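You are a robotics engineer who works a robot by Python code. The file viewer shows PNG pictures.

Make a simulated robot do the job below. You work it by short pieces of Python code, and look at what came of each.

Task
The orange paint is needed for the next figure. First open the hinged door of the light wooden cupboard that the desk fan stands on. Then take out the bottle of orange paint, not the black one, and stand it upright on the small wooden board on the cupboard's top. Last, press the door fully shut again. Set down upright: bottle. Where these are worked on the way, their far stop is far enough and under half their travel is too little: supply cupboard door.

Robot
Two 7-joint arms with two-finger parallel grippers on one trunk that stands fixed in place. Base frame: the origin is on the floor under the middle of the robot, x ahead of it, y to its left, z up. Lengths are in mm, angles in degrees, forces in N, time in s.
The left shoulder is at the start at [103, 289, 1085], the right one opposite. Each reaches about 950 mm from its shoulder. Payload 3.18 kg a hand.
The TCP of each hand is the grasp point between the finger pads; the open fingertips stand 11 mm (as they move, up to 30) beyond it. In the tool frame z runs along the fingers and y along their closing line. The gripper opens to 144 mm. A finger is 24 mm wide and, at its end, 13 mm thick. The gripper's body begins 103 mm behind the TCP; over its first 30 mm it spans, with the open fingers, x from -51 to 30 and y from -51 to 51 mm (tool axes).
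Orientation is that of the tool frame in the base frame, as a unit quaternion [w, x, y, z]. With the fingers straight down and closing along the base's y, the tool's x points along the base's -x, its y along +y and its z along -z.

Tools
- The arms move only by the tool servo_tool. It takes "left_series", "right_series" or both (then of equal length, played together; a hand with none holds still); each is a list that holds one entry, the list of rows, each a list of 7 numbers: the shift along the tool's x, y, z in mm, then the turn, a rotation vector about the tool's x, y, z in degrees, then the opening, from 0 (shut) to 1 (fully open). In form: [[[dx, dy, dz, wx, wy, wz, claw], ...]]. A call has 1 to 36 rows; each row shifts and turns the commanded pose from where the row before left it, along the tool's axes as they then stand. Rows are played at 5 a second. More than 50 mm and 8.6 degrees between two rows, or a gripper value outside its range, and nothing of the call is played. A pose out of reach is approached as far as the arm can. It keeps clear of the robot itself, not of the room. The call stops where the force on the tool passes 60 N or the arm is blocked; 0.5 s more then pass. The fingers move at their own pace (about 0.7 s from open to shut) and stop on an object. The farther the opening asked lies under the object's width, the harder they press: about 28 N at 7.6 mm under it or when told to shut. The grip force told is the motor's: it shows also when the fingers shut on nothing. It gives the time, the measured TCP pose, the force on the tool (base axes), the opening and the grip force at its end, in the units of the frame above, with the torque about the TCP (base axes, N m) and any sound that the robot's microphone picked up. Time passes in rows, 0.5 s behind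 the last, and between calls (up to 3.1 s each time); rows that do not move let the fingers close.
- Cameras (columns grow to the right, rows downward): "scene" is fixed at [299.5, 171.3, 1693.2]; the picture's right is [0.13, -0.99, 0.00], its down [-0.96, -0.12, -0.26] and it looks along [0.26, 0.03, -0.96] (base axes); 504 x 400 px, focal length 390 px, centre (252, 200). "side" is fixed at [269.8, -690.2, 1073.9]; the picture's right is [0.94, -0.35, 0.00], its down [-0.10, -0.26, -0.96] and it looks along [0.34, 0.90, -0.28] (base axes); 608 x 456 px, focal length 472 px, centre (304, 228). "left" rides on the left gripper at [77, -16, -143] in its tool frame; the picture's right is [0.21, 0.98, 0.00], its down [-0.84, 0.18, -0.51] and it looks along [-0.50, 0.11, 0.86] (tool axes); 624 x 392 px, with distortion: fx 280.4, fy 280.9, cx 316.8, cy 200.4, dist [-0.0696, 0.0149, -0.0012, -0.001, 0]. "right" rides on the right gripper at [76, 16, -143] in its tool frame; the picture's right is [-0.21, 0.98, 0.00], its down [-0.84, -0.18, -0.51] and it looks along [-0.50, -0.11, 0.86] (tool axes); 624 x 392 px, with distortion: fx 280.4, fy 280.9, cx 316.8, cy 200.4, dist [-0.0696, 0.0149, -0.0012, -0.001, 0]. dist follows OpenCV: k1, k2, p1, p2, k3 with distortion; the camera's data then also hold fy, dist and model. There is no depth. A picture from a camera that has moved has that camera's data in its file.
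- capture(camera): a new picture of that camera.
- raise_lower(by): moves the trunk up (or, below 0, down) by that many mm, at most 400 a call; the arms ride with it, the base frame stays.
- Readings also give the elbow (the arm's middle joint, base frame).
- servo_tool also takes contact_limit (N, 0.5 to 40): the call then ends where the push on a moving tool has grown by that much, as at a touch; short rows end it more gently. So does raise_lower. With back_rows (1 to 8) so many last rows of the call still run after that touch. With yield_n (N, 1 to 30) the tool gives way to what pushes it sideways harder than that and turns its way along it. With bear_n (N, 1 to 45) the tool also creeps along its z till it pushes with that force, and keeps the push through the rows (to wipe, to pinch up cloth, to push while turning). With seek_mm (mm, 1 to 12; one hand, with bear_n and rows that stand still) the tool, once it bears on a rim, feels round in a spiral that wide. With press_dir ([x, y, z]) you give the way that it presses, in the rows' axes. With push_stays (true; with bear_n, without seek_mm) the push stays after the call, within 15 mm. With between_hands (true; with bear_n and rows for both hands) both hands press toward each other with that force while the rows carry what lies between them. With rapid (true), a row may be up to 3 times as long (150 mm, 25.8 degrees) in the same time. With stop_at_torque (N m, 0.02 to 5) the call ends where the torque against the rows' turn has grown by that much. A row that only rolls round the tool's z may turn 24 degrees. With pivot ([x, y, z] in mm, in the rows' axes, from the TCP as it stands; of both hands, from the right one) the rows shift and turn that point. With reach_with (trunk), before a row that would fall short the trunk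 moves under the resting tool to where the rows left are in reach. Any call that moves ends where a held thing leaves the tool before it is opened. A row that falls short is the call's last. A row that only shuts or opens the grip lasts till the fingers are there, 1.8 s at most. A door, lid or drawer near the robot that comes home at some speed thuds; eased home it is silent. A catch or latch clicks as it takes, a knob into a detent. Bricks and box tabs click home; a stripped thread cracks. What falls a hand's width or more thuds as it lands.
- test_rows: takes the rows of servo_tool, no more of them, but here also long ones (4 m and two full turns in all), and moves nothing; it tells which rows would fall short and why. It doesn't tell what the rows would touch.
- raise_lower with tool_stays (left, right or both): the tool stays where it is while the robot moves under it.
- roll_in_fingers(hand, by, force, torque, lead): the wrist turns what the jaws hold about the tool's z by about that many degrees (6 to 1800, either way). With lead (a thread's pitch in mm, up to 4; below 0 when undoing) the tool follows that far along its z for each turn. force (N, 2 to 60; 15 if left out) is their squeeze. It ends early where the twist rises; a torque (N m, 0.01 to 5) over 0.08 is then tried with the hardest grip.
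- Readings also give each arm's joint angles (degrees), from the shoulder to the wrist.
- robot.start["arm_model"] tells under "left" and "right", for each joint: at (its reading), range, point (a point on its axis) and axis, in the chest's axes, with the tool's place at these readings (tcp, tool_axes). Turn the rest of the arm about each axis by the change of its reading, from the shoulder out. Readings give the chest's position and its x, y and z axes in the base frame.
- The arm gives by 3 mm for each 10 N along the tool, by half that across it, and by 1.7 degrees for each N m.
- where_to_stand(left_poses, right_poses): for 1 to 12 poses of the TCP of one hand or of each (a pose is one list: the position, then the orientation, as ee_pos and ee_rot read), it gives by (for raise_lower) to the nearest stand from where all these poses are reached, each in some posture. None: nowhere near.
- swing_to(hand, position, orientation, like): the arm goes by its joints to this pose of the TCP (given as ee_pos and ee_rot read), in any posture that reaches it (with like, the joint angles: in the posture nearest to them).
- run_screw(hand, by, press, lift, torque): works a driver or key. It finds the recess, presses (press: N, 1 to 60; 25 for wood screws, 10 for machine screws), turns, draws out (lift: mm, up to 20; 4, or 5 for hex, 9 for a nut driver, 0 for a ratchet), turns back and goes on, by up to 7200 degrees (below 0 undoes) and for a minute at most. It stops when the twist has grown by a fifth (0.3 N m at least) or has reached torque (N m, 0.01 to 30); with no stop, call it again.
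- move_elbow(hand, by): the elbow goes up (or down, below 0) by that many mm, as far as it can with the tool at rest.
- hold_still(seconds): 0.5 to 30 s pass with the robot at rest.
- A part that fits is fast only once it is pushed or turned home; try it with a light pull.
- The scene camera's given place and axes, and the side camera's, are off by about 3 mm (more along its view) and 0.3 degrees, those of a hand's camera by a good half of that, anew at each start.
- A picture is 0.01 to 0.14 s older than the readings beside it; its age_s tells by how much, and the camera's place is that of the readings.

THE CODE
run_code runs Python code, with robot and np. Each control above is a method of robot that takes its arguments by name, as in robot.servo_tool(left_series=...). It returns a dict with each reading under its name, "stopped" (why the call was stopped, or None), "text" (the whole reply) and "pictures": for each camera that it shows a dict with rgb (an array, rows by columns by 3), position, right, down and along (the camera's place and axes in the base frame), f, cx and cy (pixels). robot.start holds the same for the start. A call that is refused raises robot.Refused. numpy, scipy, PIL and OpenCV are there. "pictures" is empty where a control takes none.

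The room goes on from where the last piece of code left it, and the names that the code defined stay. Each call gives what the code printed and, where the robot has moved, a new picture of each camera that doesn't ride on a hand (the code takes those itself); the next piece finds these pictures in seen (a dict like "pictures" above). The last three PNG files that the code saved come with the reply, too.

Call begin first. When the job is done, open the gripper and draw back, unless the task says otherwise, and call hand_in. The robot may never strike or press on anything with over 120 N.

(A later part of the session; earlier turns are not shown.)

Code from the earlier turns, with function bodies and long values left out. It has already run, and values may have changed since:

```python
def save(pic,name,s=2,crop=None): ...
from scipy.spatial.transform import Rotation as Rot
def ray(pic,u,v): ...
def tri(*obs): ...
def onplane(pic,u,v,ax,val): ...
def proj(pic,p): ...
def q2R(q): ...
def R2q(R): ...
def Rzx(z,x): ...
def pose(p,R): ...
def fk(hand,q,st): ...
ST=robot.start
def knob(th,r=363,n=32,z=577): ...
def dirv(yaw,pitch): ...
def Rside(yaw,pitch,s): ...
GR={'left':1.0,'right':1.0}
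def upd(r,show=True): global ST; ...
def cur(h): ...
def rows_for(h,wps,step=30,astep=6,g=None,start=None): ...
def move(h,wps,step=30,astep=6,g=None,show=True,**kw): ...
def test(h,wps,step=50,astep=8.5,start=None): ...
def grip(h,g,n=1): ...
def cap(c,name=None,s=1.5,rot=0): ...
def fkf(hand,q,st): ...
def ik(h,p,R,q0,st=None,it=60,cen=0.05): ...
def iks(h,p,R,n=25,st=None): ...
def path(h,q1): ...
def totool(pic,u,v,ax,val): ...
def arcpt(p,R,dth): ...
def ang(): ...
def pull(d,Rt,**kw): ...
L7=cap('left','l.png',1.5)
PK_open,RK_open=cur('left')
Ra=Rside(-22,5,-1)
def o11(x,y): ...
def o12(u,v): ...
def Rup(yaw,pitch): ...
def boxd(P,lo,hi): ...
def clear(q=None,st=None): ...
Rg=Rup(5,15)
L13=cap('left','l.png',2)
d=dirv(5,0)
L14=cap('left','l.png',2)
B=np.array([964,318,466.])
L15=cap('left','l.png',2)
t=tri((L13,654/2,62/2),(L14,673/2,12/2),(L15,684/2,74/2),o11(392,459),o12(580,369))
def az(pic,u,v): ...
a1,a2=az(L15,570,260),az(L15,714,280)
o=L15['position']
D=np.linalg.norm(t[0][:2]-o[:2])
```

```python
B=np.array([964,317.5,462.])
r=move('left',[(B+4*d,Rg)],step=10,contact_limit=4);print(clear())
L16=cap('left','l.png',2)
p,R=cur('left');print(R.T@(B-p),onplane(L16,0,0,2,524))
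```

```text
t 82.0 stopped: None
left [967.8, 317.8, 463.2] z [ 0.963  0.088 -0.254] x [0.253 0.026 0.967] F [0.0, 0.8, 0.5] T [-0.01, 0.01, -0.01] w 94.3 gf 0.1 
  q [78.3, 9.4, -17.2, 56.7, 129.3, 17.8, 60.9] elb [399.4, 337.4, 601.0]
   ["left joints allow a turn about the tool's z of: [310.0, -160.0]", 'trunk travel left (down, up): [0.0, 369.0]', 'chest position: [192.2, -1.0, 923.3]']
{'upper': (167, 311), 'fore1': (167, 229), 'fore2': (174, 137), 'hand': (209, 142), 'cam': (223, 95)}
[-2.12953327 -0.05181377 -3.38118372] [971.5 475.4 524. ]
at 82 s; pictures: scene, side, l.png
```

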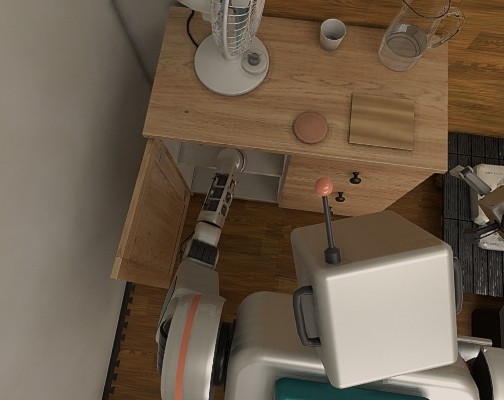

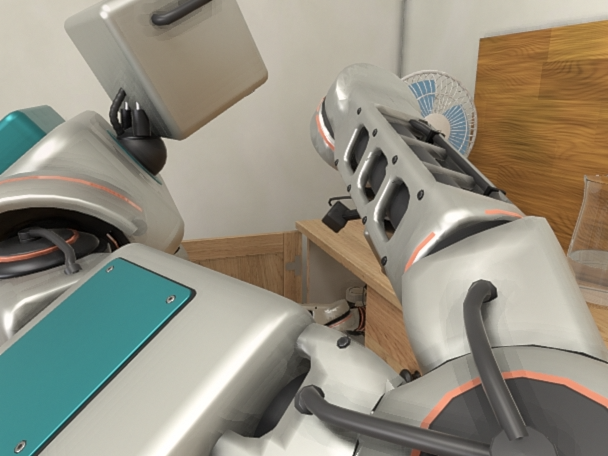

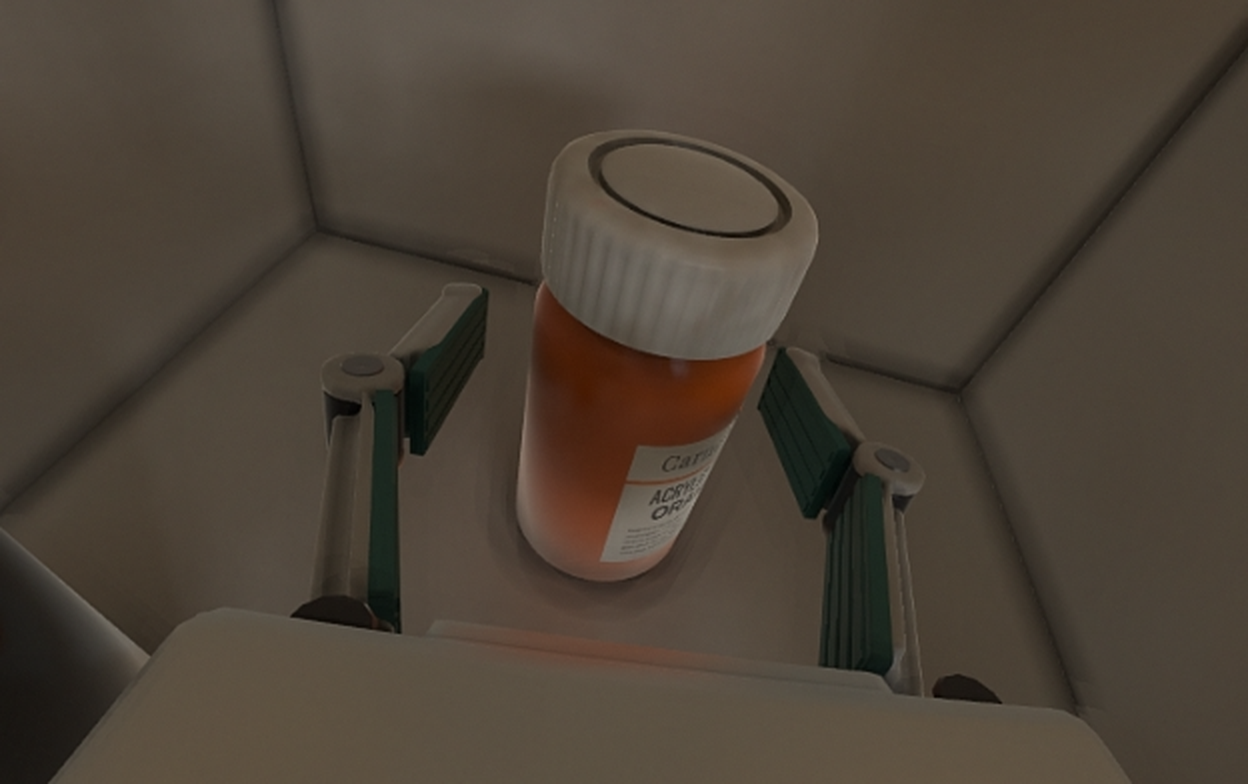

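```python
print(tri((L15,684/2,74/2),(L16,690/2,186/2)))
r=upd(robot.servo_tool(left_series=[[[0,0,0,0,0,0,g] for g in (0.58,0.52,0.47,0.43,0.39,0.35,0.33,0.33)]]));GR['left']=0.33
PG,RG=cur('left');L17=cap('left')
r=move('left',[(PG+[0,0,14],RG)],step=5)
r=upd(robot.hold_still(seconds=0.6))
L18=cap('left','l.png',2)
```

```text
(array([962.4, 318.3, 524.7]), [0.4, 0.4])
t 83.9 stopped: None
left [967.8, 317.6, 463.2] z [ 0.963  0.088 -0.254] x [0.253 0.023 0.967] F [-0.2, 0.5, -0.3] T [0.04, 0.01, -0.02] w 58.5 gf 26.7 
  q [78.3, 9.4, -17.3, 56.7, 129.4, 17.9, 60.8] elb [399.4, 337.4, 601.0]
   ["left joints allow a turn about the tool's z of: [310.0, -160.0]", 'trunk travel left (down, up): [0.0, 369.0]', 'chest position: [192.2, -0.9, 923.3]']
t 85.7 stopped: None
left [967.5, 318.3, 475.9] z [ 0.963  0.084 -0.257] x [0.256 0.024 0.966] F [-0.2, -0.6, -3.4] T [-0.01, -0.02, 0.02] w 58.5 gf 27.2 
  q [78.4, 11.7, -20.7, 60.0, 134.1, 21.4, 57.8] elb [399.4, 352.5, 605.9]
   ["left joints allow a turn about the tool's z of: [310.0, -160.0]", 'trunk travel left (down, up): [0.0, 369.0]', 'chest position: [192.5, -0.8, 923.2]']
t 86.3 stopped: None
left [967.6, 318.4, 476.1] z [ 0.963  0.084 -0.255] x [0.254 0.024 0.967] F [-0.3, -0.2, -3.0] T [-0.03, -0.01, -0.02] w 58.5 gf 27.2 
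  q [78.4, 11.7, -20.7, 60.0, 134.1, 21.4, 57.8] elb [403.4, 354.2, 605.8]
   ['trunk travel left (down, up): [0.0, 369.0]', 'chest position: [192.5, -0.8, 923.2]']
at 86 s; pictures: scene, side, l.png
```

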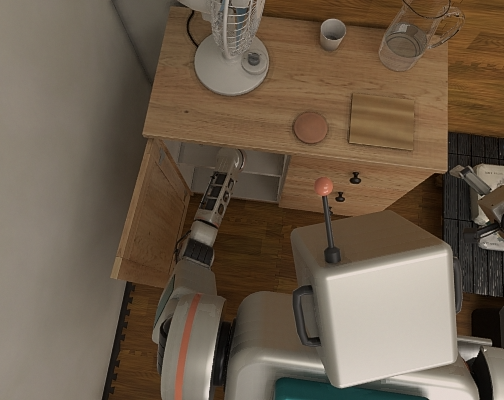

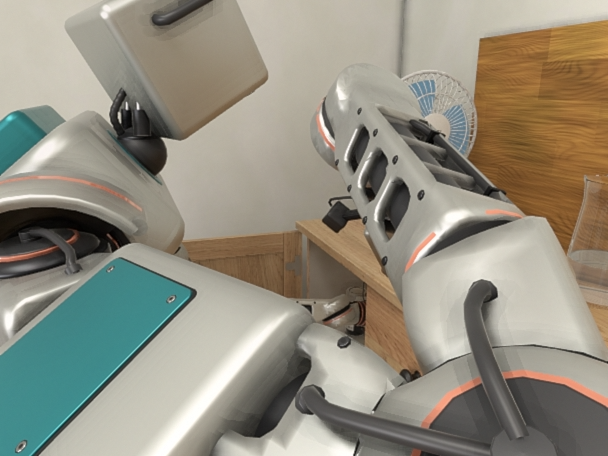

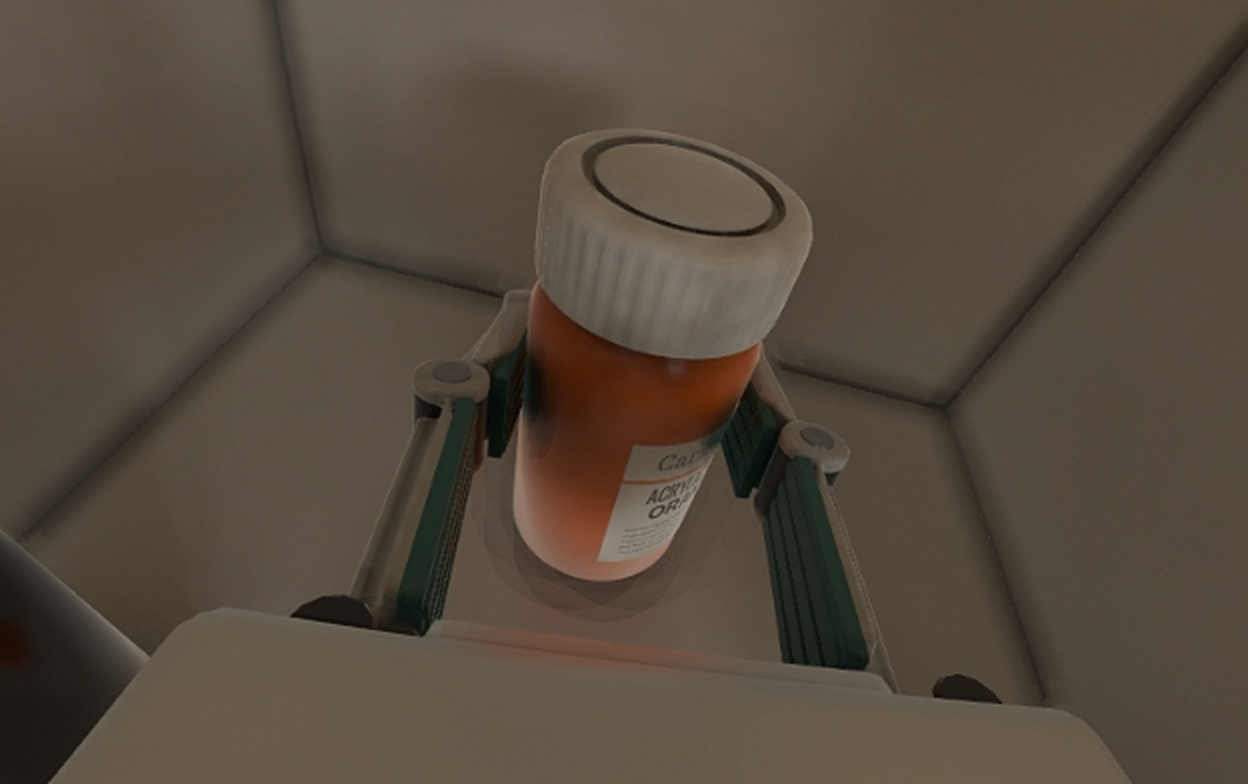

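```python
p0=PG+[0,0,16]
for s in (90,180,270,350):
    r=move('left',[(p0-s*d+[0,-4,0],RG)],step=15);c=clear();print(c)
    if r['stopped'] or min(c[k][0] for k in c)<85: break
L19=cap('left','l.png',1.5)
```

```text
t 88.1 stopped: None
left [878.3, 305.8, 479.8] z [ 0.963  0.084 -0.257] x [0.256 0.024 0.966] F [0.0, -0.1, -3.5] T [-0.02, -0.03, 0.02] w 58.5 gf 26.6 
  q [64.0, 17.2, -22.6, 83.4, 135.2, 32.9, 52.2] elb [315.4, 385.7, 567.7]
   ["left joints allow a turn about the tool's z of: [290.0, -70.0]", 'trunk travel left (down, up): [0.0, 369.0]', 'chest position: [192.5, -0.8, 923.2]']
{'upper': (121, 400), 'fore1': (121, 309), 'fore2': (146, 142), 'hand': (213, 138), 'cam': (198, 78)}
t 90.0 stopped: None
left [788.3, 296.1, 476.5] z [ 0.963  0.095 -0.251] x [0.251 0.018 0.968] F [-0.5, 0.6, -4.0] T [0.0, -0.01, -0.02] w 58.5 gf 26.7 
  q [50.1, 18.6, -21.0, 99.3, 129.3, 38.0, 51.2] elb [231.8, 397.2, 558.8]
   ["left joints allow a turn about the tool's z of: [260.0, -70.0]", 'trunk travel left (down, up): [0.0, 369.0]', 'chest position: [192.5, -0.8, 923.2]']
{'upper': (135, 481), 'fore1': (129, 392), 'fore2': (145, 202), 'hand': (219, 163), 'cam': (206, 87)}
t 91.7 stopped: None
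left [699.5, 289.7, 481.6] z [ 0.963  0.092 -0.254] x [0.253 0.028 0.967] F [0.1, 0.2, -3.9] T [0.01, 0.0, 0.03] w 58.5 gf 26.8 
  q [36.1, 19.3, -19.1, 112.4, 123.5, 39.5, 52.6] elb [148.0, 396.9, 563.6]
   ["left joints allow a turn about the tool's z of: [250.0, -70.0]", 'trunk travel left (down, up): [0.0, 369.0]', 'chest position: [192.5, -0.8, 923.2]']
{'upper': (192, 532), 'fore1': (156, 472), 'fore2': (156, 275), 'hand': (225, 191), 'cam': (211, 145)}
t 93.7 stopped: None
left [619.0, 283.3, 479.9] z [ 0.963  0.084 -0.257] x [0.256 0.024 0.966] F [-0.2, -0.1, -3.5] T [-0.02, -0.02, 0.01] w 58.5 gf 26.8 
  q [22.2, 17.8, -16.9, 120.4, 115.1, 35.7, 57.9] elb [69.3, 387.7, 583.3]
   ["left joints allow a turn about the tool's z of: [240.0, -30.0]", 'trunk travel left (down, up): [0.0, 369.0]', 'chest position: [190.5, -0.2, 922.2]']
{'upper': (247, 558), 'fore1': (209, 552), 'fore2': (197, 352), 'hand': (230, 248), 'cam': (215, 221)}
at 94 s; pictures: scene, side, l.png
```

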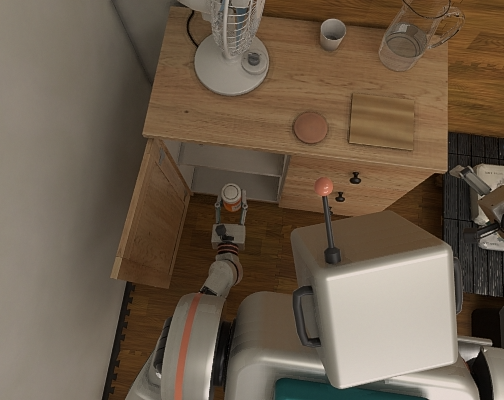

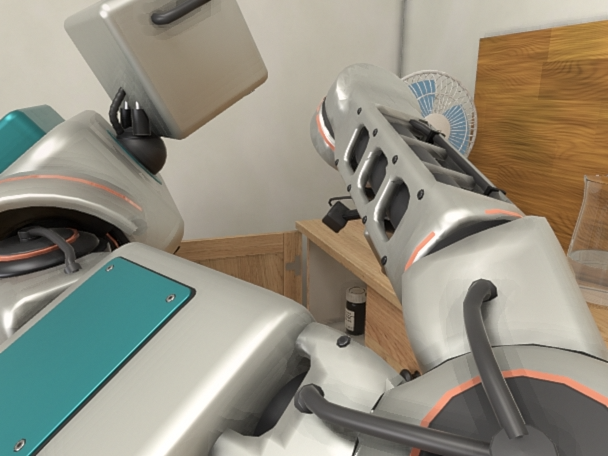

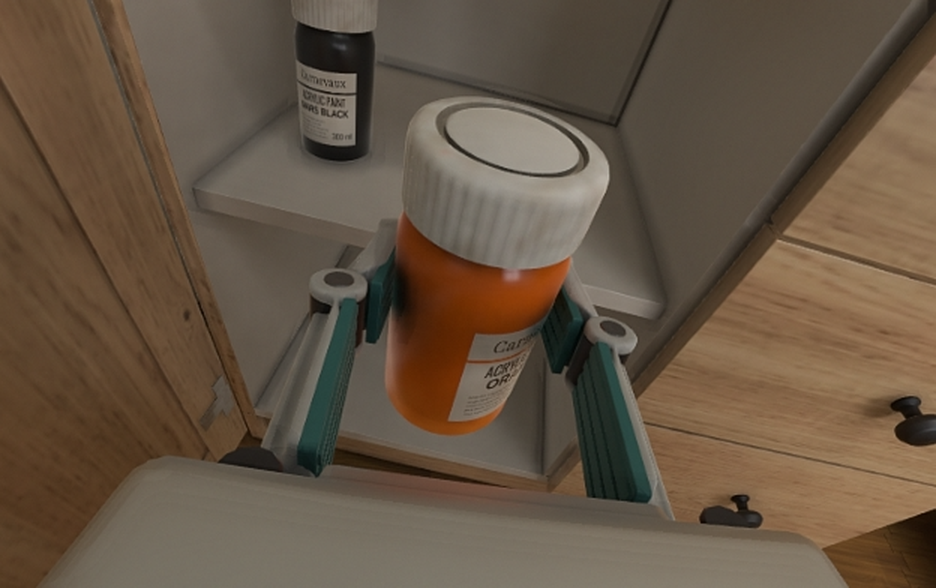

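```python
r=upd(robot.raise_lower(by=170));print(clear());print(r['right_ee_pos'],r['right_elbow'])
def yawR(a): return Rot.from_euler('z',a-5.2,degrees=True).as_matrix()@RG
S1=cap('scene')
c=[onplane(S1,u,v,2,726) for u,v in ((349,143),(352,93.5),(414.5,100),(413.5,150))];print(c,np.mean(c,0))
w=[([615,270,760],yawR(-5)),([620,200,865],yawR(-25)),([700,30,865],yawR(-35)),([820,-113,865],yawR(-35)),([820,-113,793],yawR(-35))]
test('left',w)
q=ST['left_joint angles']
for p_,R_ in w:
    q,e,pts,mg=ik('left',np.array(p_,float),R_,q,cen=0.03);print(q.round(0),round(e),pts[3].round(0),clear(q))
```

```text
t 96.5 stopped: None
left [618.1, 283.7, 648.9] z [ 0.963  0.086 -0.257] x [0.256 0.02  0.966] F [0.0, -0.2, -2.8] T [-0.03, 0.01, 0.01] w 58.5 gf 26.9 
  q [6.9, 24.4, -26.2, 108.4, 120.0, 44.5, 59.3] elb [83.5, 428.6, 745.9]
   ['trunk travel left (down, up): [-170.0, 199.0]', 'chest position: [84.8, -0.3, 1087.6]']
{'upper': (244, 621), 'fore1': (181, 524), 'fore2': (175, 327), 'hand': (230, 185), 'cam': (225, 209)}
[600.1, -298.9, 998.5] [312.7, -589.8, 1135.1]
[array([753. , -32.3, 726. ]), array([902.7, -31.3, 726. ]), array([ 904.6, -204. ,  726. ]), array([ 754.8, -204. ,  726. ])] [ 828.775 -117.9    726.   ]
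16 every row is in reach
[ 16.  44. -35. 126. 138.  56.  52.] 0 [136. 530. 811.] {'upper': (209, 576), 'fore1': (142, 489), 'fore2': (142, 348), 'hand': (244, 201), 'cam': (273, 257)}
[ 52.  62. -61. 134. 161.  50.  58.] 0 [234. 596. 934.] {'upper': (254, 522), 'fore1': (228, 450), 'fore2': (228, 370), 'hand': (309, 246), 'cam': (370, 317)}
[ 84.  38. -90. 112. 163.  48.  69.] 1 [391. 485. 972.] {'upper': (278, 403), 'fore1': (275, 348), 'fore2': (281, 293), 'hand': (409, 193), 'cam': (484, 274)}
[ 103.    6. -113.   73.  163.   36.  101.] 16 [ 468.  298. 1057.] {'upper': (418, 413), 'fore1': (418, 343), 'fore2': (432, 226), 'hand': (533, 176), 'cam': (610, 261)}
[ 87.   6. -99.  66. 158.  31.  91.] 0 [449. 297. 963.] {'upper': (340, 354), 'fore1': (340, 275), 'fore2': (365, 162), 'hand': (505, 101), 'cam': (576, 185)}
at 96 s; pictures: scene, side
```

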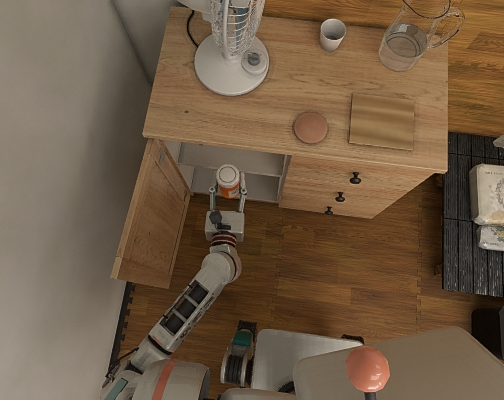

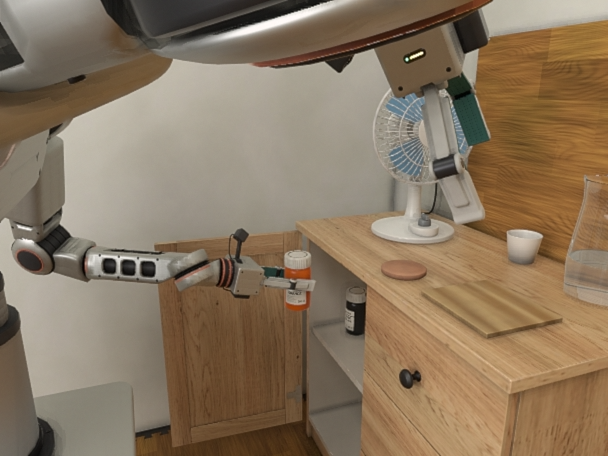

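```python
Rp=yawR(-25);dp=dirv(-25,0)
BC=np.array([822,-115,0.]);PP=BC+5*dp
w=[([612,275,760],yawR(0)),([620,200,850],yawR(-15)),([700,20,850],Rp),(PP+[0,0,835],Rp)]
t=test('left',w+[(PP+[0,0,790],Rp)])
r=move('left',w[:2],step=22,astep=4);print(clear())
r=move('left',w[2:],step=22,astep=4);print(clear())
L20=cap('left','l.png',1.5);R3=cap('right','r.png',1.5)
```

```text
15 every row is in reach
t 99.4 stopped: None
left [620.4, 202.2, 849.4] z [ 0.935 -0.247 -0.256] x [ 0.247 -0.065  0.967] F [-0.1, -0.8, -2.0] T [-0.04, 0.0, -0.02] w 58.5 gf 26.7 
  q [26.8, 41.3, -34.3, 134.5, 156.1, 63.6, 30.9] elb [185.0, 513.1, 808.5]
   ["left joints allow a turn about the tool's z of: [270.0, -160.0]", 'trunk travel left (down, up): [-170.0, 199.0]', 'chest position: [85.3, -0.4, 1087.6]']
{'upper': (167, 525), 'fore1': (150, 451), 'fore2': (155, 373), 'hand': (326, 239), 'cam': (370, 310)}
t 103.7 stopped: None
left [826.2, -120.3, 836.5] z [ 0.876 -0.413 -0.251] x [ 0.229 -0.103  0.968] F [-0.1, 0.6, -3.8] T [0.02, -0.01, 0.0] w 58.5 gf 26.8 
  q [59.7, -7.1, -47.3, 67.3, 158.0, 41.8, 29.1] elb [374.1, 218.9, 847.3]
   ["left joints allow a turn about the tool's z of: [260.0, -10.0]", 'trunk travel left (down, up): [-170.0, 199.0]', 'chest position: [82.9, -0.1, 1090.1]']
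{'upper': (322, 358), 'fore1': (322, 279), 'fore2': (387, 205), 'hand': (559, 142), 'cam': (613, 227)}
at 104 s; pictures: scene, side, l.png, r.png
```

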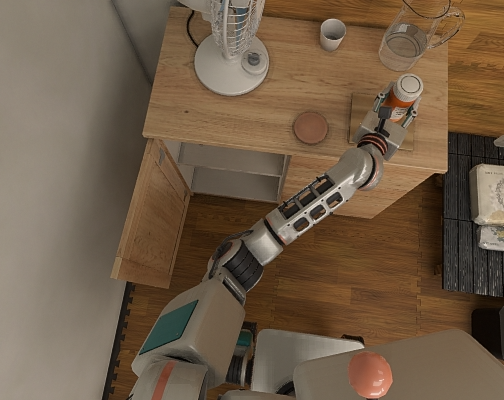

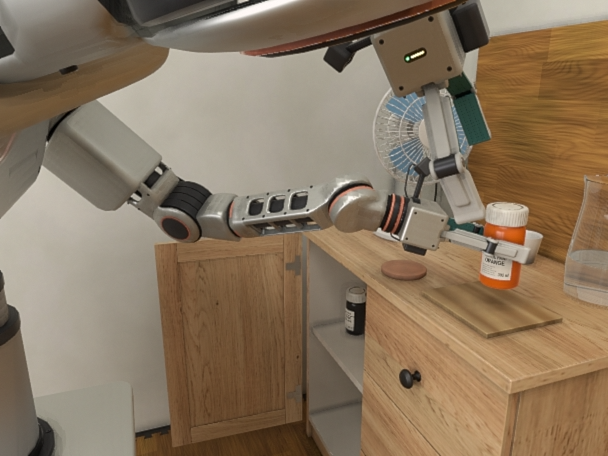

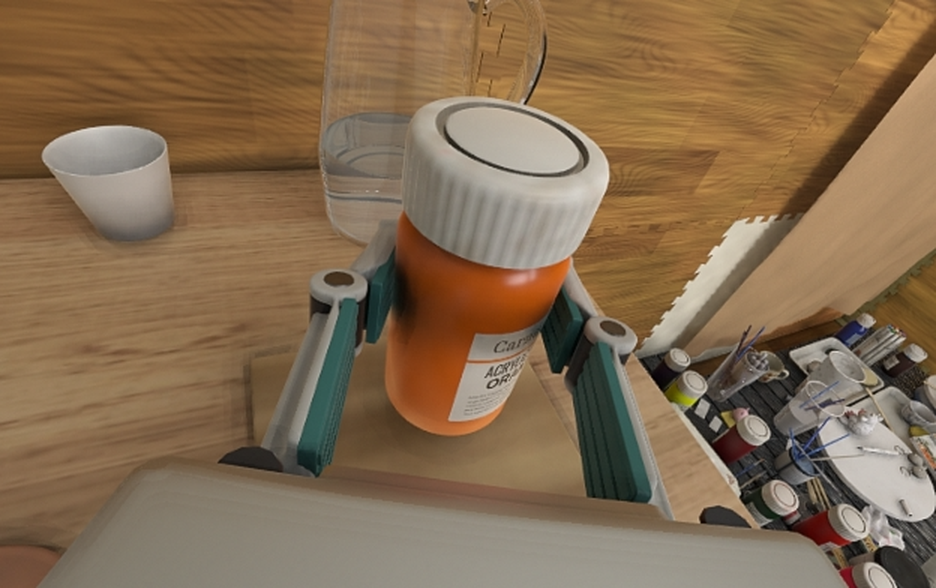

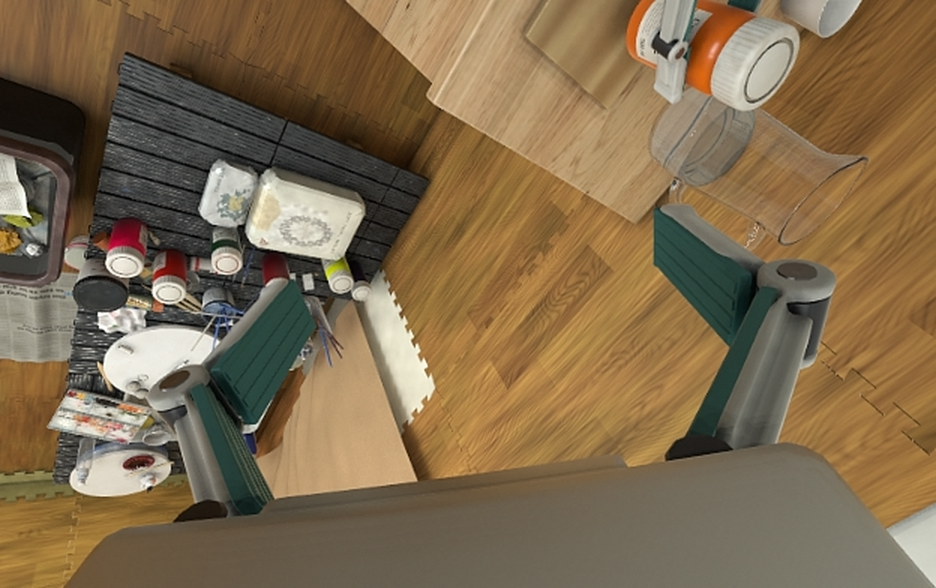

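```python
r=move('left',[(PP+[0,0,806],Rp)],step=8)
r=move('left',[(PP+[0,0,786],Rp)],step=1.2,contact_limit=3.5)
r=upd(robot.hold_still(seconds=0.6))
L21=cap('left','l.png',1.5);save(cap('side'),'a.png',5,(400,190,600,350))
```

```text
t 105.0 stopped: None
left [826.7, -115.4, 806.3] z [ 0.877 -0.407 -0.257] x [ 0.231 -0.113  0.967] F [0.4, -0.3, -3.8] T [-0.01, 0.01, -0.02] w 58.5 gf 26.6 
  q [57.7, -7.6, -46.5, 64.4, 156.3, 37.5, 30.9] elb [366.9, 217.7, 841.5]
   ["left joints allow a turn about the tool's z of: [280.0, 0.0]", 'trunk travel left (down, up): [-170.0, 199.0]', 'chest position: [82.9, -0.2, 1090.1]']
t 107.8 stopped: stopped in row 11 (left hand): the force on the tool changed by as much as was asked; the commanded pose now lies on the row's line, as far along as the tool got
left [825.7, -117.1, 797.5] z [ 0.876 -0.41  -0.255] x [ 0.23  -0.11   0.967] F [1.2, -0.8, -0.6] T [-0.08, 0.0, 0.0] w 58.5 gf 26.6 
  q [59.0, -6.7, -49.7, 63.0, 155.2, 36.7, 36.2] elb [369.0, 223.4, 842.8]
   ["left joints allow a turn about the tool's z of: [290.0, 0.0]", 'trunk travel left (down, up): [-170.0, 200.0]', 'chest position: [83.6, -0.2, 1090.7]', "stopped in row 11 (left hand): the force on the tool changed by as much as was asked; the commanded pose now lies on the row's line, as far along as the tool got"]
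t 108.3 stopped: None
left [825.7, -117.2, 797.5] z [ 0.877 -0.407 -0.257] x [ 0.231 -0.113  0.967] F [0.4, -0.1, -2.9] T [-0.04, 0.04, -0.05] w 58.5 gf 27.0 
  q [59.0, -6.6, -49.8, 63.0, 155.2, 36.8, 36.1] elb [369.0, 223.4, 842.8]
   ['trunk travel left (down, up): [-170.0, 200.0]', 'chest position: [83.7, -0.2, 1090.7]']
at 108 s; pictures: scene, side, l.png, a.png
```

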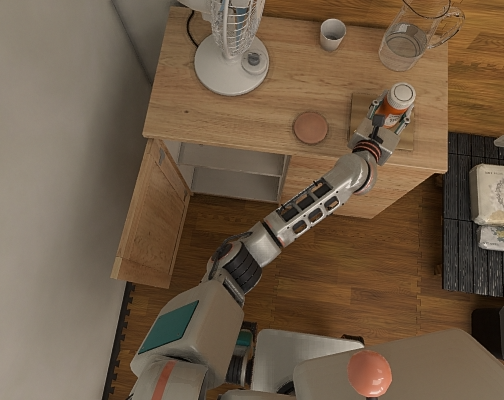

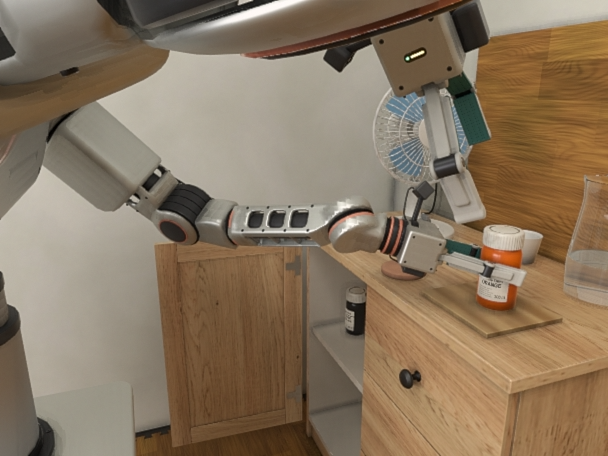

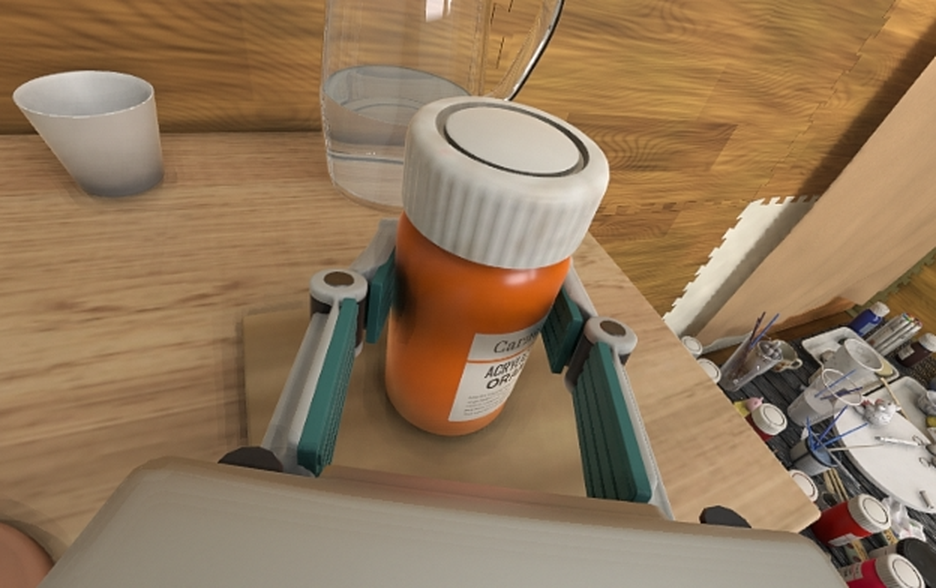

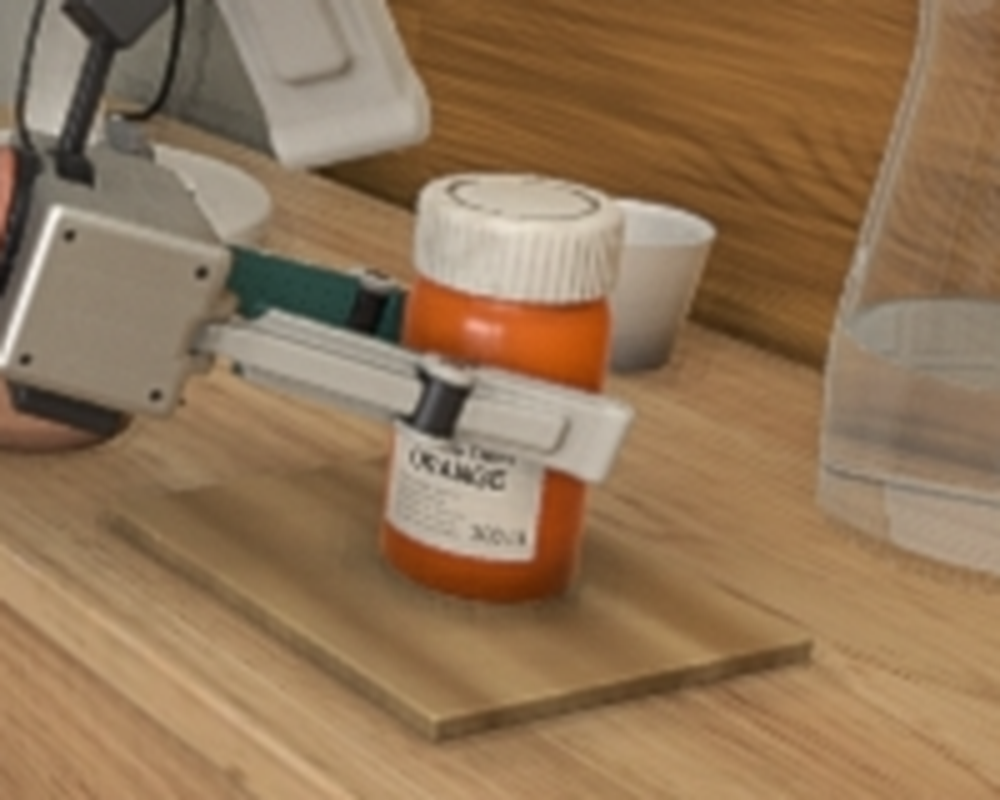

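```python
for i in range(6):
    p,R=cur('left')
    row=[float(v) for v in R.T@[0,0,-0.8]]+[0,0,0,0.33]
    r=robot.servo_tool(left_series=[[row]+[[0,0,0,0,0,0,0.33]]*3]);upd(r,False)
    print(r['left_ee_pos'],r['left_contact_force'],r['left_ft_torque'])
    if r['left_contact_force'][2]>-0.3: break
```

```text
[826.0, -116.2, 796.6] [0.8, 0.5, -0.9] [-0.08, 0.02, 0.0]
[826.0, -116.2, 796.6] [0.9, -0.3, 2.7] [-0.09, 0.02, -0.02]
at 110 s; pictures: scene, side
```

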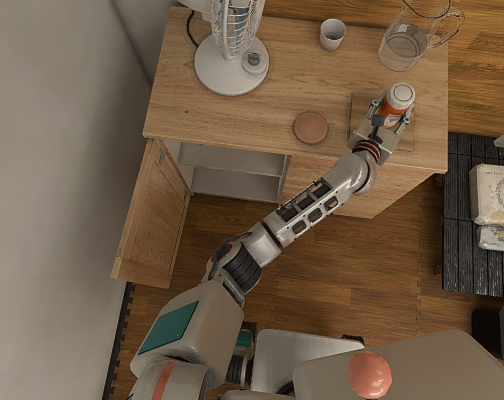

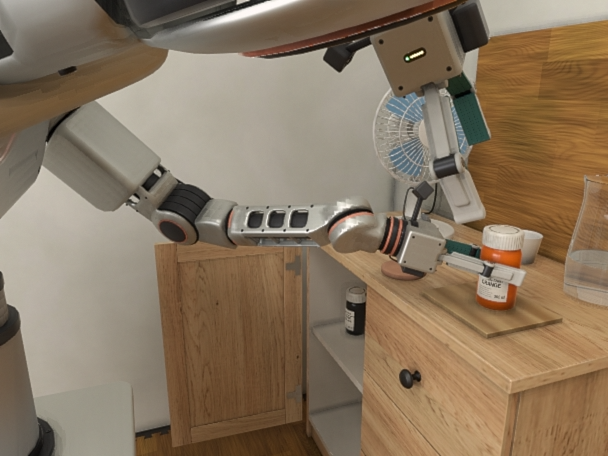

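```python
r=upd(robot.servo_tool(left_series=[[[0,0,0,0,0,0,g] for g in (0.39,0.44,0.5,0.6,0.7,0.75,0.75)]]));GR['left']=0.75
p,R=cur('left')
r=move('left',[(p-110*R[:,2],R)],step=12)
L22=cap('left','l.png',1.5);save(cap('side'),'a.png',5,(400,190,600,350))
```

```text
t 112.7 stopped: None
left [825.9, -116.0, 796.3] z [ 0.875 -0.412 -0.254] x [ 0.23  -0.109  0.967] F [-0.6, 0.1, -0.2] T [-0.01, -0.03, 0.01] w 107.6 gf 0.2 
  q [58.9, -6.6, -49.7, 63.1, 155.3, 36.6, 36.1] elb [366.2, 221.8, 842.5]
   ["left joints allow a turn about the tool's z of: [290.0, 0.0]", 'trunk travel left (down, up): [-170.0, 200.0]', 'chest position: [83.5, -0.2, 1090.8]']
t 115.3 stopped: None
left [731.2, -72.6, 823.5] z [ 0.876 -0.41  -0.255] x [ 0.23  -0.11   0.967] F [0.1, -0.7, 0.0] T [0.01, 0.02, 0.0] w 107.6 gf 0.1 
  q [49.2, 5.1, -52.4, 94.3, 151.9, 55.8, 28.4] elb [326.9, 299.1, 797.6]
   ["left joints allow a turn about the tool's z of: [300.0, -30.0]", 'trunk travel left (down, up): [-170.0, 200.0]', 'chest position: [83.5, -0.2, 1090.8]']
at 115 s; pictures: scene, side, l.png, a.png
```

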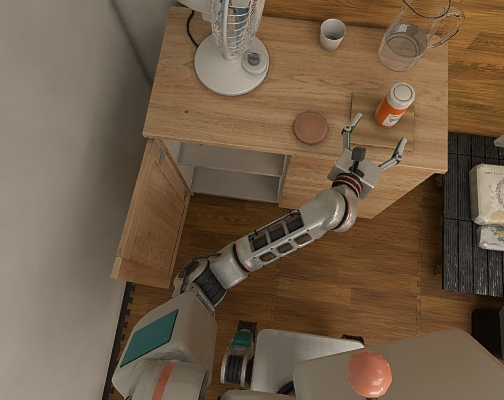

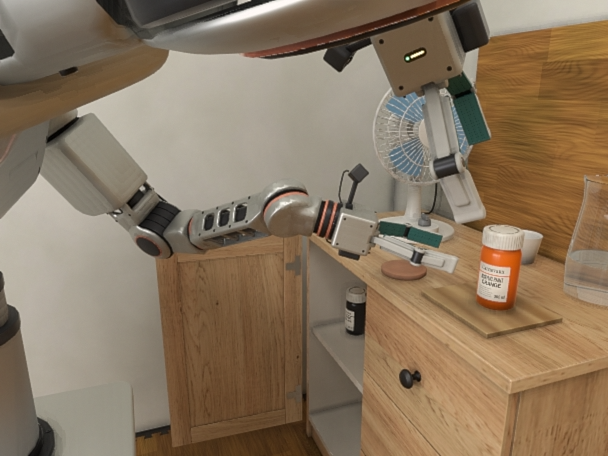

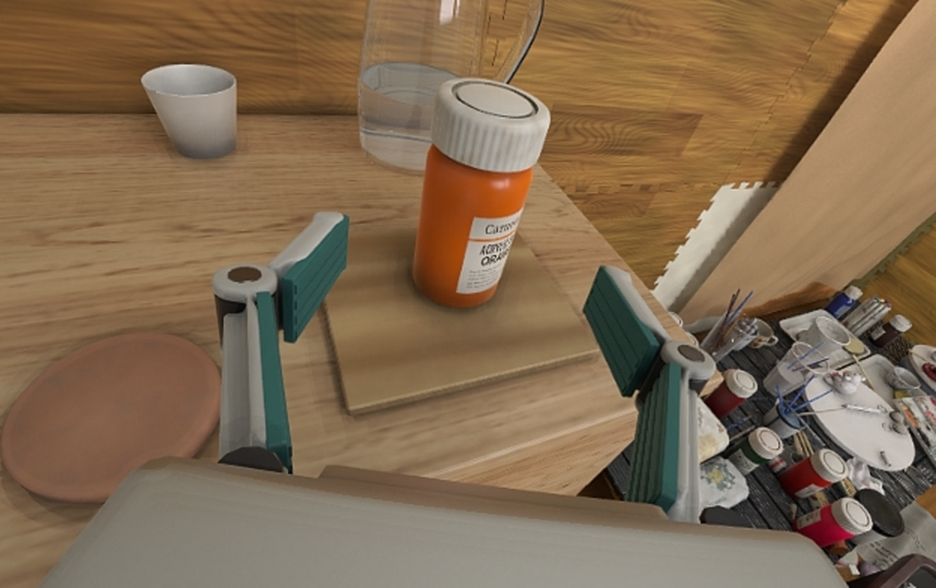

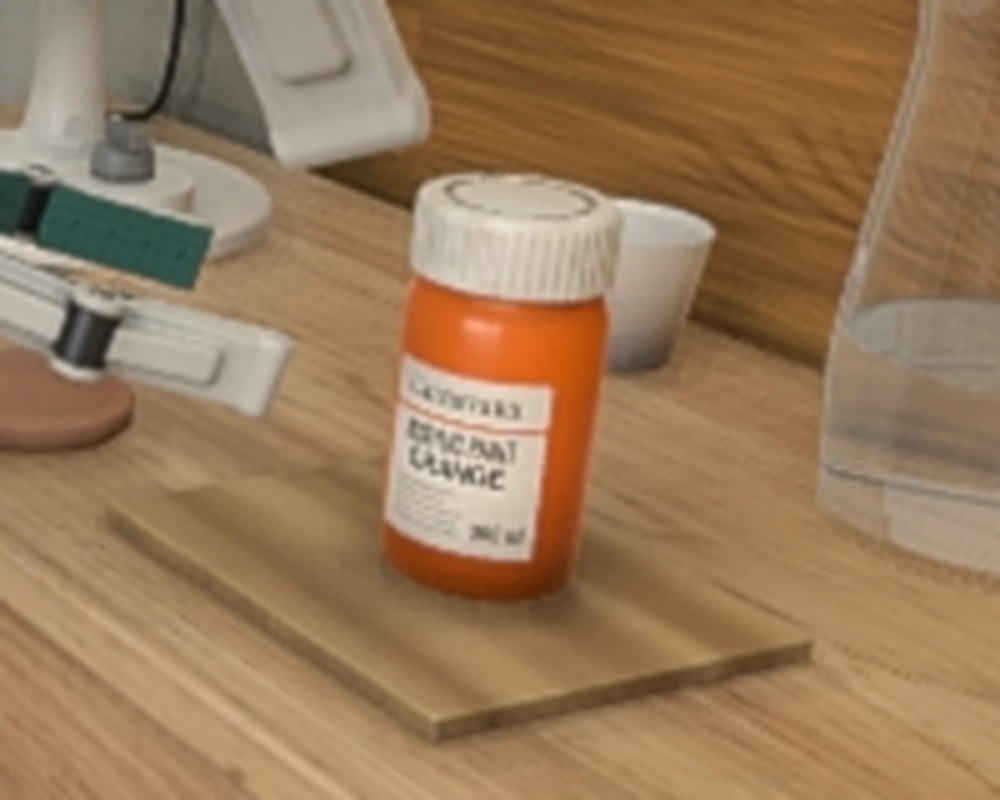

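```python
w=[([630,60,830],Rup(-25,15)),([590,220,780],Rup(-15,15)),([540,285,680],Rzx(dirv(-18,12),[0,-0.6,1]))]
test('left',w)
for x in w:
    r=move('left',[x],step=25,astep=5,g=0.42);print(clear())
r=upd(robot.raise_lower(by=-100));print(clear());print(r['right_ee_pos'],r['right_elbow'])
w2=[([460,310,580],Rside(-28,8,-1)),([380,340,580],Rside(-30,8,-1)),([270,420,585],Ra),([256,500,583],Rside(-8,3,-1)),(PK_open-80*RK_open[:,2],RK_open),(PK_open,RK_open)]
test('left',w2)
```

```text
12 every row is in reach
t 117.3 stopped: None
left [630.6, 59.1, 829.7] z [ 0.877 -0.406 -0.256] x [ 0.232 -0.108  0.967] F [0.7, 0.0, 1.1] T [0.01, -0.01, -0.01] w 60.4 gf 0.0 
  q [36.6, 27.5, -49.4, 124.2, 153.2, 62.0, 27.9] elb [246.7, 437.0, 784.9]
   ["left joints allow a turn about the tool's z of: [280.0, -180.0]", 'trunk travel left (down, up): [-170.0, 200.0]', 'chest position: [83.4, -0.3, 1091.0]']
{'upper': (130, 463), 'fore1': (130, 401), 'fore2': (191, 343), 'hand': (397, 215), 'cam': (454, 284)}
t 119.2 stopped: None
left [586.9, 220.0, 780.1] z [ 0.933 -0.249 -0.261] x [ 0.251 -0.071  0.965] F [-1.4, 0.1, -0.1] T [0.03, -0.05, 0.0] w 60.4 gf 0.0 
  q [14.8, 45.1, -34.9, 131.3, 146.8, 50.9, 44.3] elb [128.5, 537.4, 814.4]
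   ["left joints allow a turn about the tool's z of: [250.0, -150.0]", 'trunk travel left (down, up): [-170.0, 200.0]', 'chest position: [83.3, -0.2, 1091.0]']
{'upper': (218, 584), 'fore1': (157, 501), 'fore2': (157, 374), 'hand': (269, 231), 'cam': (310, 286)}
t 121.2 stopped: None
left [541.3, 284.7, 679.8] z [ 0.932 -0.296 -0.208] x [ 0.028 -0.516  0.856] F [1.7, -1.0, -0.1] T [0.02, 0.01, -0.03] w 60.4 gf 0.1 
  q [-5.9, 45.0, -22.9, 118.0, 116.6, 20.6, 56.8] elb [38.1, 538.4, 825.3]
   ["left joints allow a turn about the tool's z of: [240.0, -160.0]", 'trunk travel left (down, up): [-170.0, 200.0]', 'chest position: [83.3, -0.2, 1091.0]']
{'upper': (304, 676), 'fore1': (202, 582), 'fore2': (131, 398), 'hand': (150, 260), 'cam': (223, 296)}
t 123.1 stopped: None
left [541.0, 284.2, 581.6] z [ 0.932 -0.299 -0.206] x [ 0.021 -0.523  0.852] F [-0.7, 1.1, -0.3] T [-0.02, -0.05, -0.01] w 60.4 gf 0.1 
  q [3.4, 49.7, -21.7, 125.1, 99.3, 26.9, 68.3] elb [62.0, 558.4, 757.5]
   ['trunk travel left (down, up): [-70.0, 300.0]', 'chest position: [153.0, 0.7, 989.8]']
{'upper': (251, 607), 'fore1': (166, 561), 'fore2': (109, 399), 'hand': (143, 268), 'cam': (203, 289)}
[600.9, -300.0, 900.0] [354.8, -601.6, 1018.1]
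19 every row is in reach
at 123 s; pictures: scene, side
```

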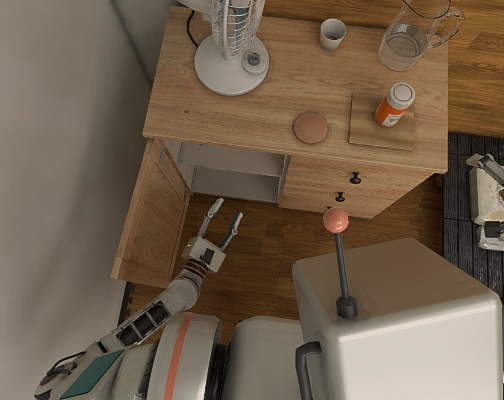

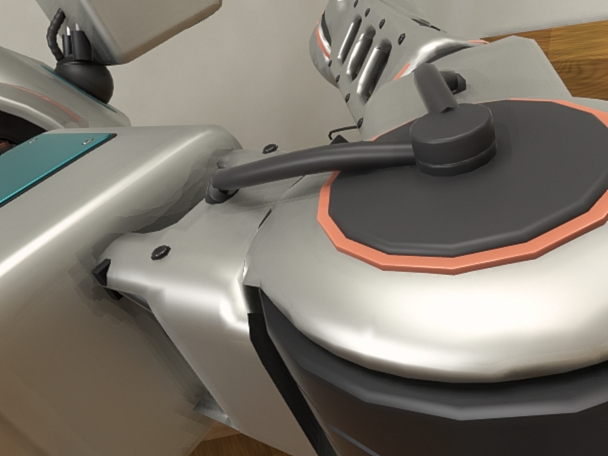

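```python
Rd=q2R([0,0,1,0])
w=[([560,-200,890],Rot.from_euler('z',-20,degrees=True).as_matrix()@Rd),([540,-45,875],Rd)]
t=test('right',w)
if 'every row' in t['text']:
    r=move('right',w,step=25,astep=5,show=False);print(r['stopped'],r['right_ee_pos'],r['right_elbow'])
for x in w2[:5]:
    r=move('left',[x],step=20,astep=5);print(clear())
    if r['stopped']: break
L23=cap('left','l.png',1.5)
```

```text
9 every row is in reach
None [538.3, -45.1, 873.4] [512.9, -374.8, 1057.6]
t 130.1 stopped: None
left [459.4, 311.8, 578.8] z [ 0.876 -0.462 -0.14 ] x [-0.466 -0.885  0.003] F [-0.7, 0.1, 0.2] T [-0.01, 0.01, 0.01] w 60.4 gf 0.2 
  q [-13.4, 59.8, -15.1, 122.2, 48.1, 35.7, 54.5] elb [43.8, 602.0, 829.7]
   ["left joints allow a turn about the tool's z of: [330.0, -130.0]", 'trunk travel left (down, up): [-70.0, 300.0]', 'chest position: [153.8, 0.2, 988.6]']
{'upper': (294, 618), 'fore1': (211, 600), 'fore2': (104, 468), 'hand': (101, 344), 'cam': (196, 408)}
t 131.6 stopped: None
left [379.9, 339.0, 580.2] z [ 0.857 -0.494 -0.143] x [-0.5   -0.866 -0.001] F [-0.3, 0.3, -1.1] T [-0.01, -0.05, 0.0] w 60.4 gf 0.1 
  q [-31.1, 66.6, -10.7, 120.8, 36.6, 53.5, 53.4] elb [41.6, 620.2, 889.1]
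   ["left joints allow a turn about the tool's z of: [310.0, -130.0]", 'trunk travel left (down, up): [-70.0, 300.0]', 'chest position: [153.8, 0.2, 988.6]']
{'upper': (321, 623), 'fore1': (252, 633), 'fore2': (151, 543), 'hand': (107, 420), 'cam': (184, 487)}
t 133.5 stopped: None
left [270.2, 420.0, 583.3] z [ 0.924 -0.373 -0.083] x [-0.374 -0.927 -0.001] F [0.6, 0.2, -0.6] T [0.01, -0.04, 0.02] w 60.4 gf 0.0 
  q [-47.7, 60.8, -6.2, 109.7, 19.2, 81.3, 50.9] elb [-4.6, 605.6, 926.4]
   ["left joints allow a turn about the tool's z of: [250.0, -140.0]", 'trunk travel left (down, up): [-70.0, 300.0]', 'chest position: [153.7, 0.2, 988.6]']
{'upper': (353, 640), 'fore1': (336, 716), 'fore2': (271, 670), 'hand': (142, 535), 'cam': (224, 597)}
t 135.2 stopped: None
left [255.2, 501.8, 583.8] z [ 0.988 -0.144 -0.052] x [-0.144 -0.99   0.002] F [0.2, -0.2, -0.6] T [-0.02, 0.01, 0.03] w 60.4 gf 0.0 
  q [-48.9, 55.4, -2.8, 103.7, 22.7, 89.5, 52.1] elb [-34.7, 587.4, 929.2]
   ["left joints allow a turn about the tool's z of: [210.0, -150.0]", 'trunk travel left (down, up): [-70.0, 300.0]', 'chest position: [153.8, 0.2, 988.5]']
{'upper': (363, 648), 'fore1': (364, 746), 'fore2': (301, 700), 'hand': (155, 556), 'cam': (213, 603)}
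t 137.4 stopped: None
left [255.6, 567.4, 579.3] z [ 0.997 -0.061 -0.045] x [-0.061 -0.998  0.002] F [-0.9, 0.5, -1.1] T [0.03, 0.03, 0.02] w 60.4 gf 0.1 
  q [-48.4, 56.3, -0.3, 96.8, 25.7, 93.7, 56.6] elb [-27.8, 593.4, 927.7]
   ["left joints allow a turn about the tool's z of: [270.0, -140.0]", 'trunk travel left (down, up): [-70.0, 300.0]', 'chest position: [153.8, 0.2, 988.6]']
{'upper': (361, 646), 'fore1': (362, 743), 'fore2': (304, 704), 'hand': (156, 559), 'cam': (199, 598)}
at 137 s; pictures: scene, side, l.png
```

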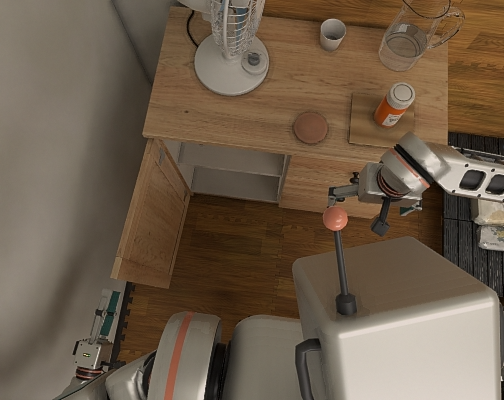

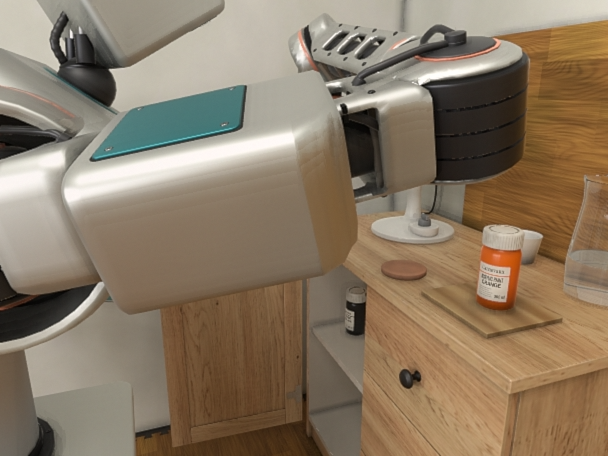

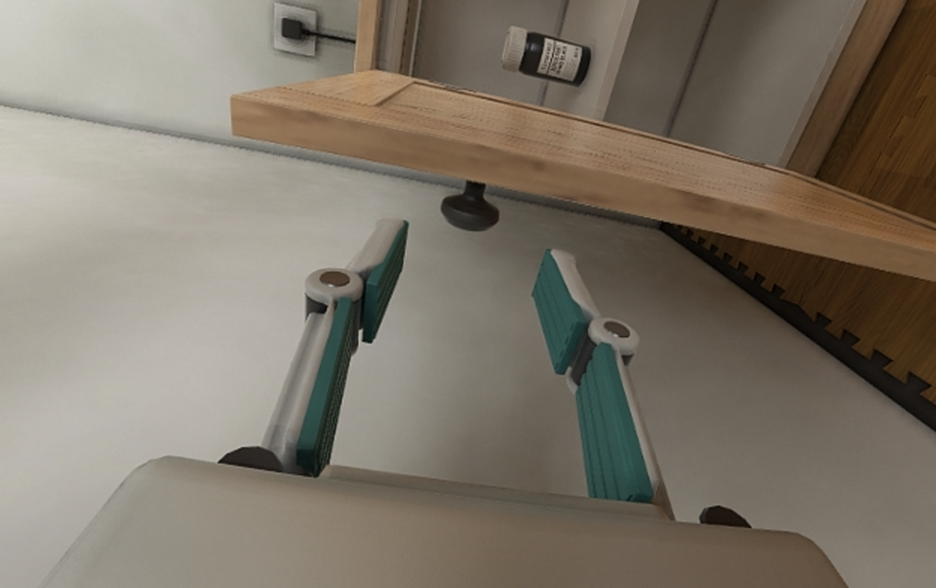

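```python
r=move('left',[(PK_open+[1,0.5,1.0],RK_open)],step=10,contact_limit=5)
L24=cap('left','l.png',1.5)
```

```text
t 141.1 stopped: None
left [337.7, 568.1, 579.7] z [ 0.997 -0.061 -0.045] x [-0.061 -0.998  0.002] F [0.0, 1.4, -0.5] T [-0.01, -0.01, 0.0] w 60.4 gf 0.2 
  q [-44.1, 62.1, 1.2, 101.4, 37.0, 84.3, 56.7] elb [9.1, 611.0, 918.1]
   ["left joints allow a turn about the tool's z of: [300.0, -130.0]", 'trunk travel left (down, up): [-70.0, 300.0]', 'chest position: [153.8, 0.2, 988.6]']
at 141 s; pictures: scene, side, l.png
```

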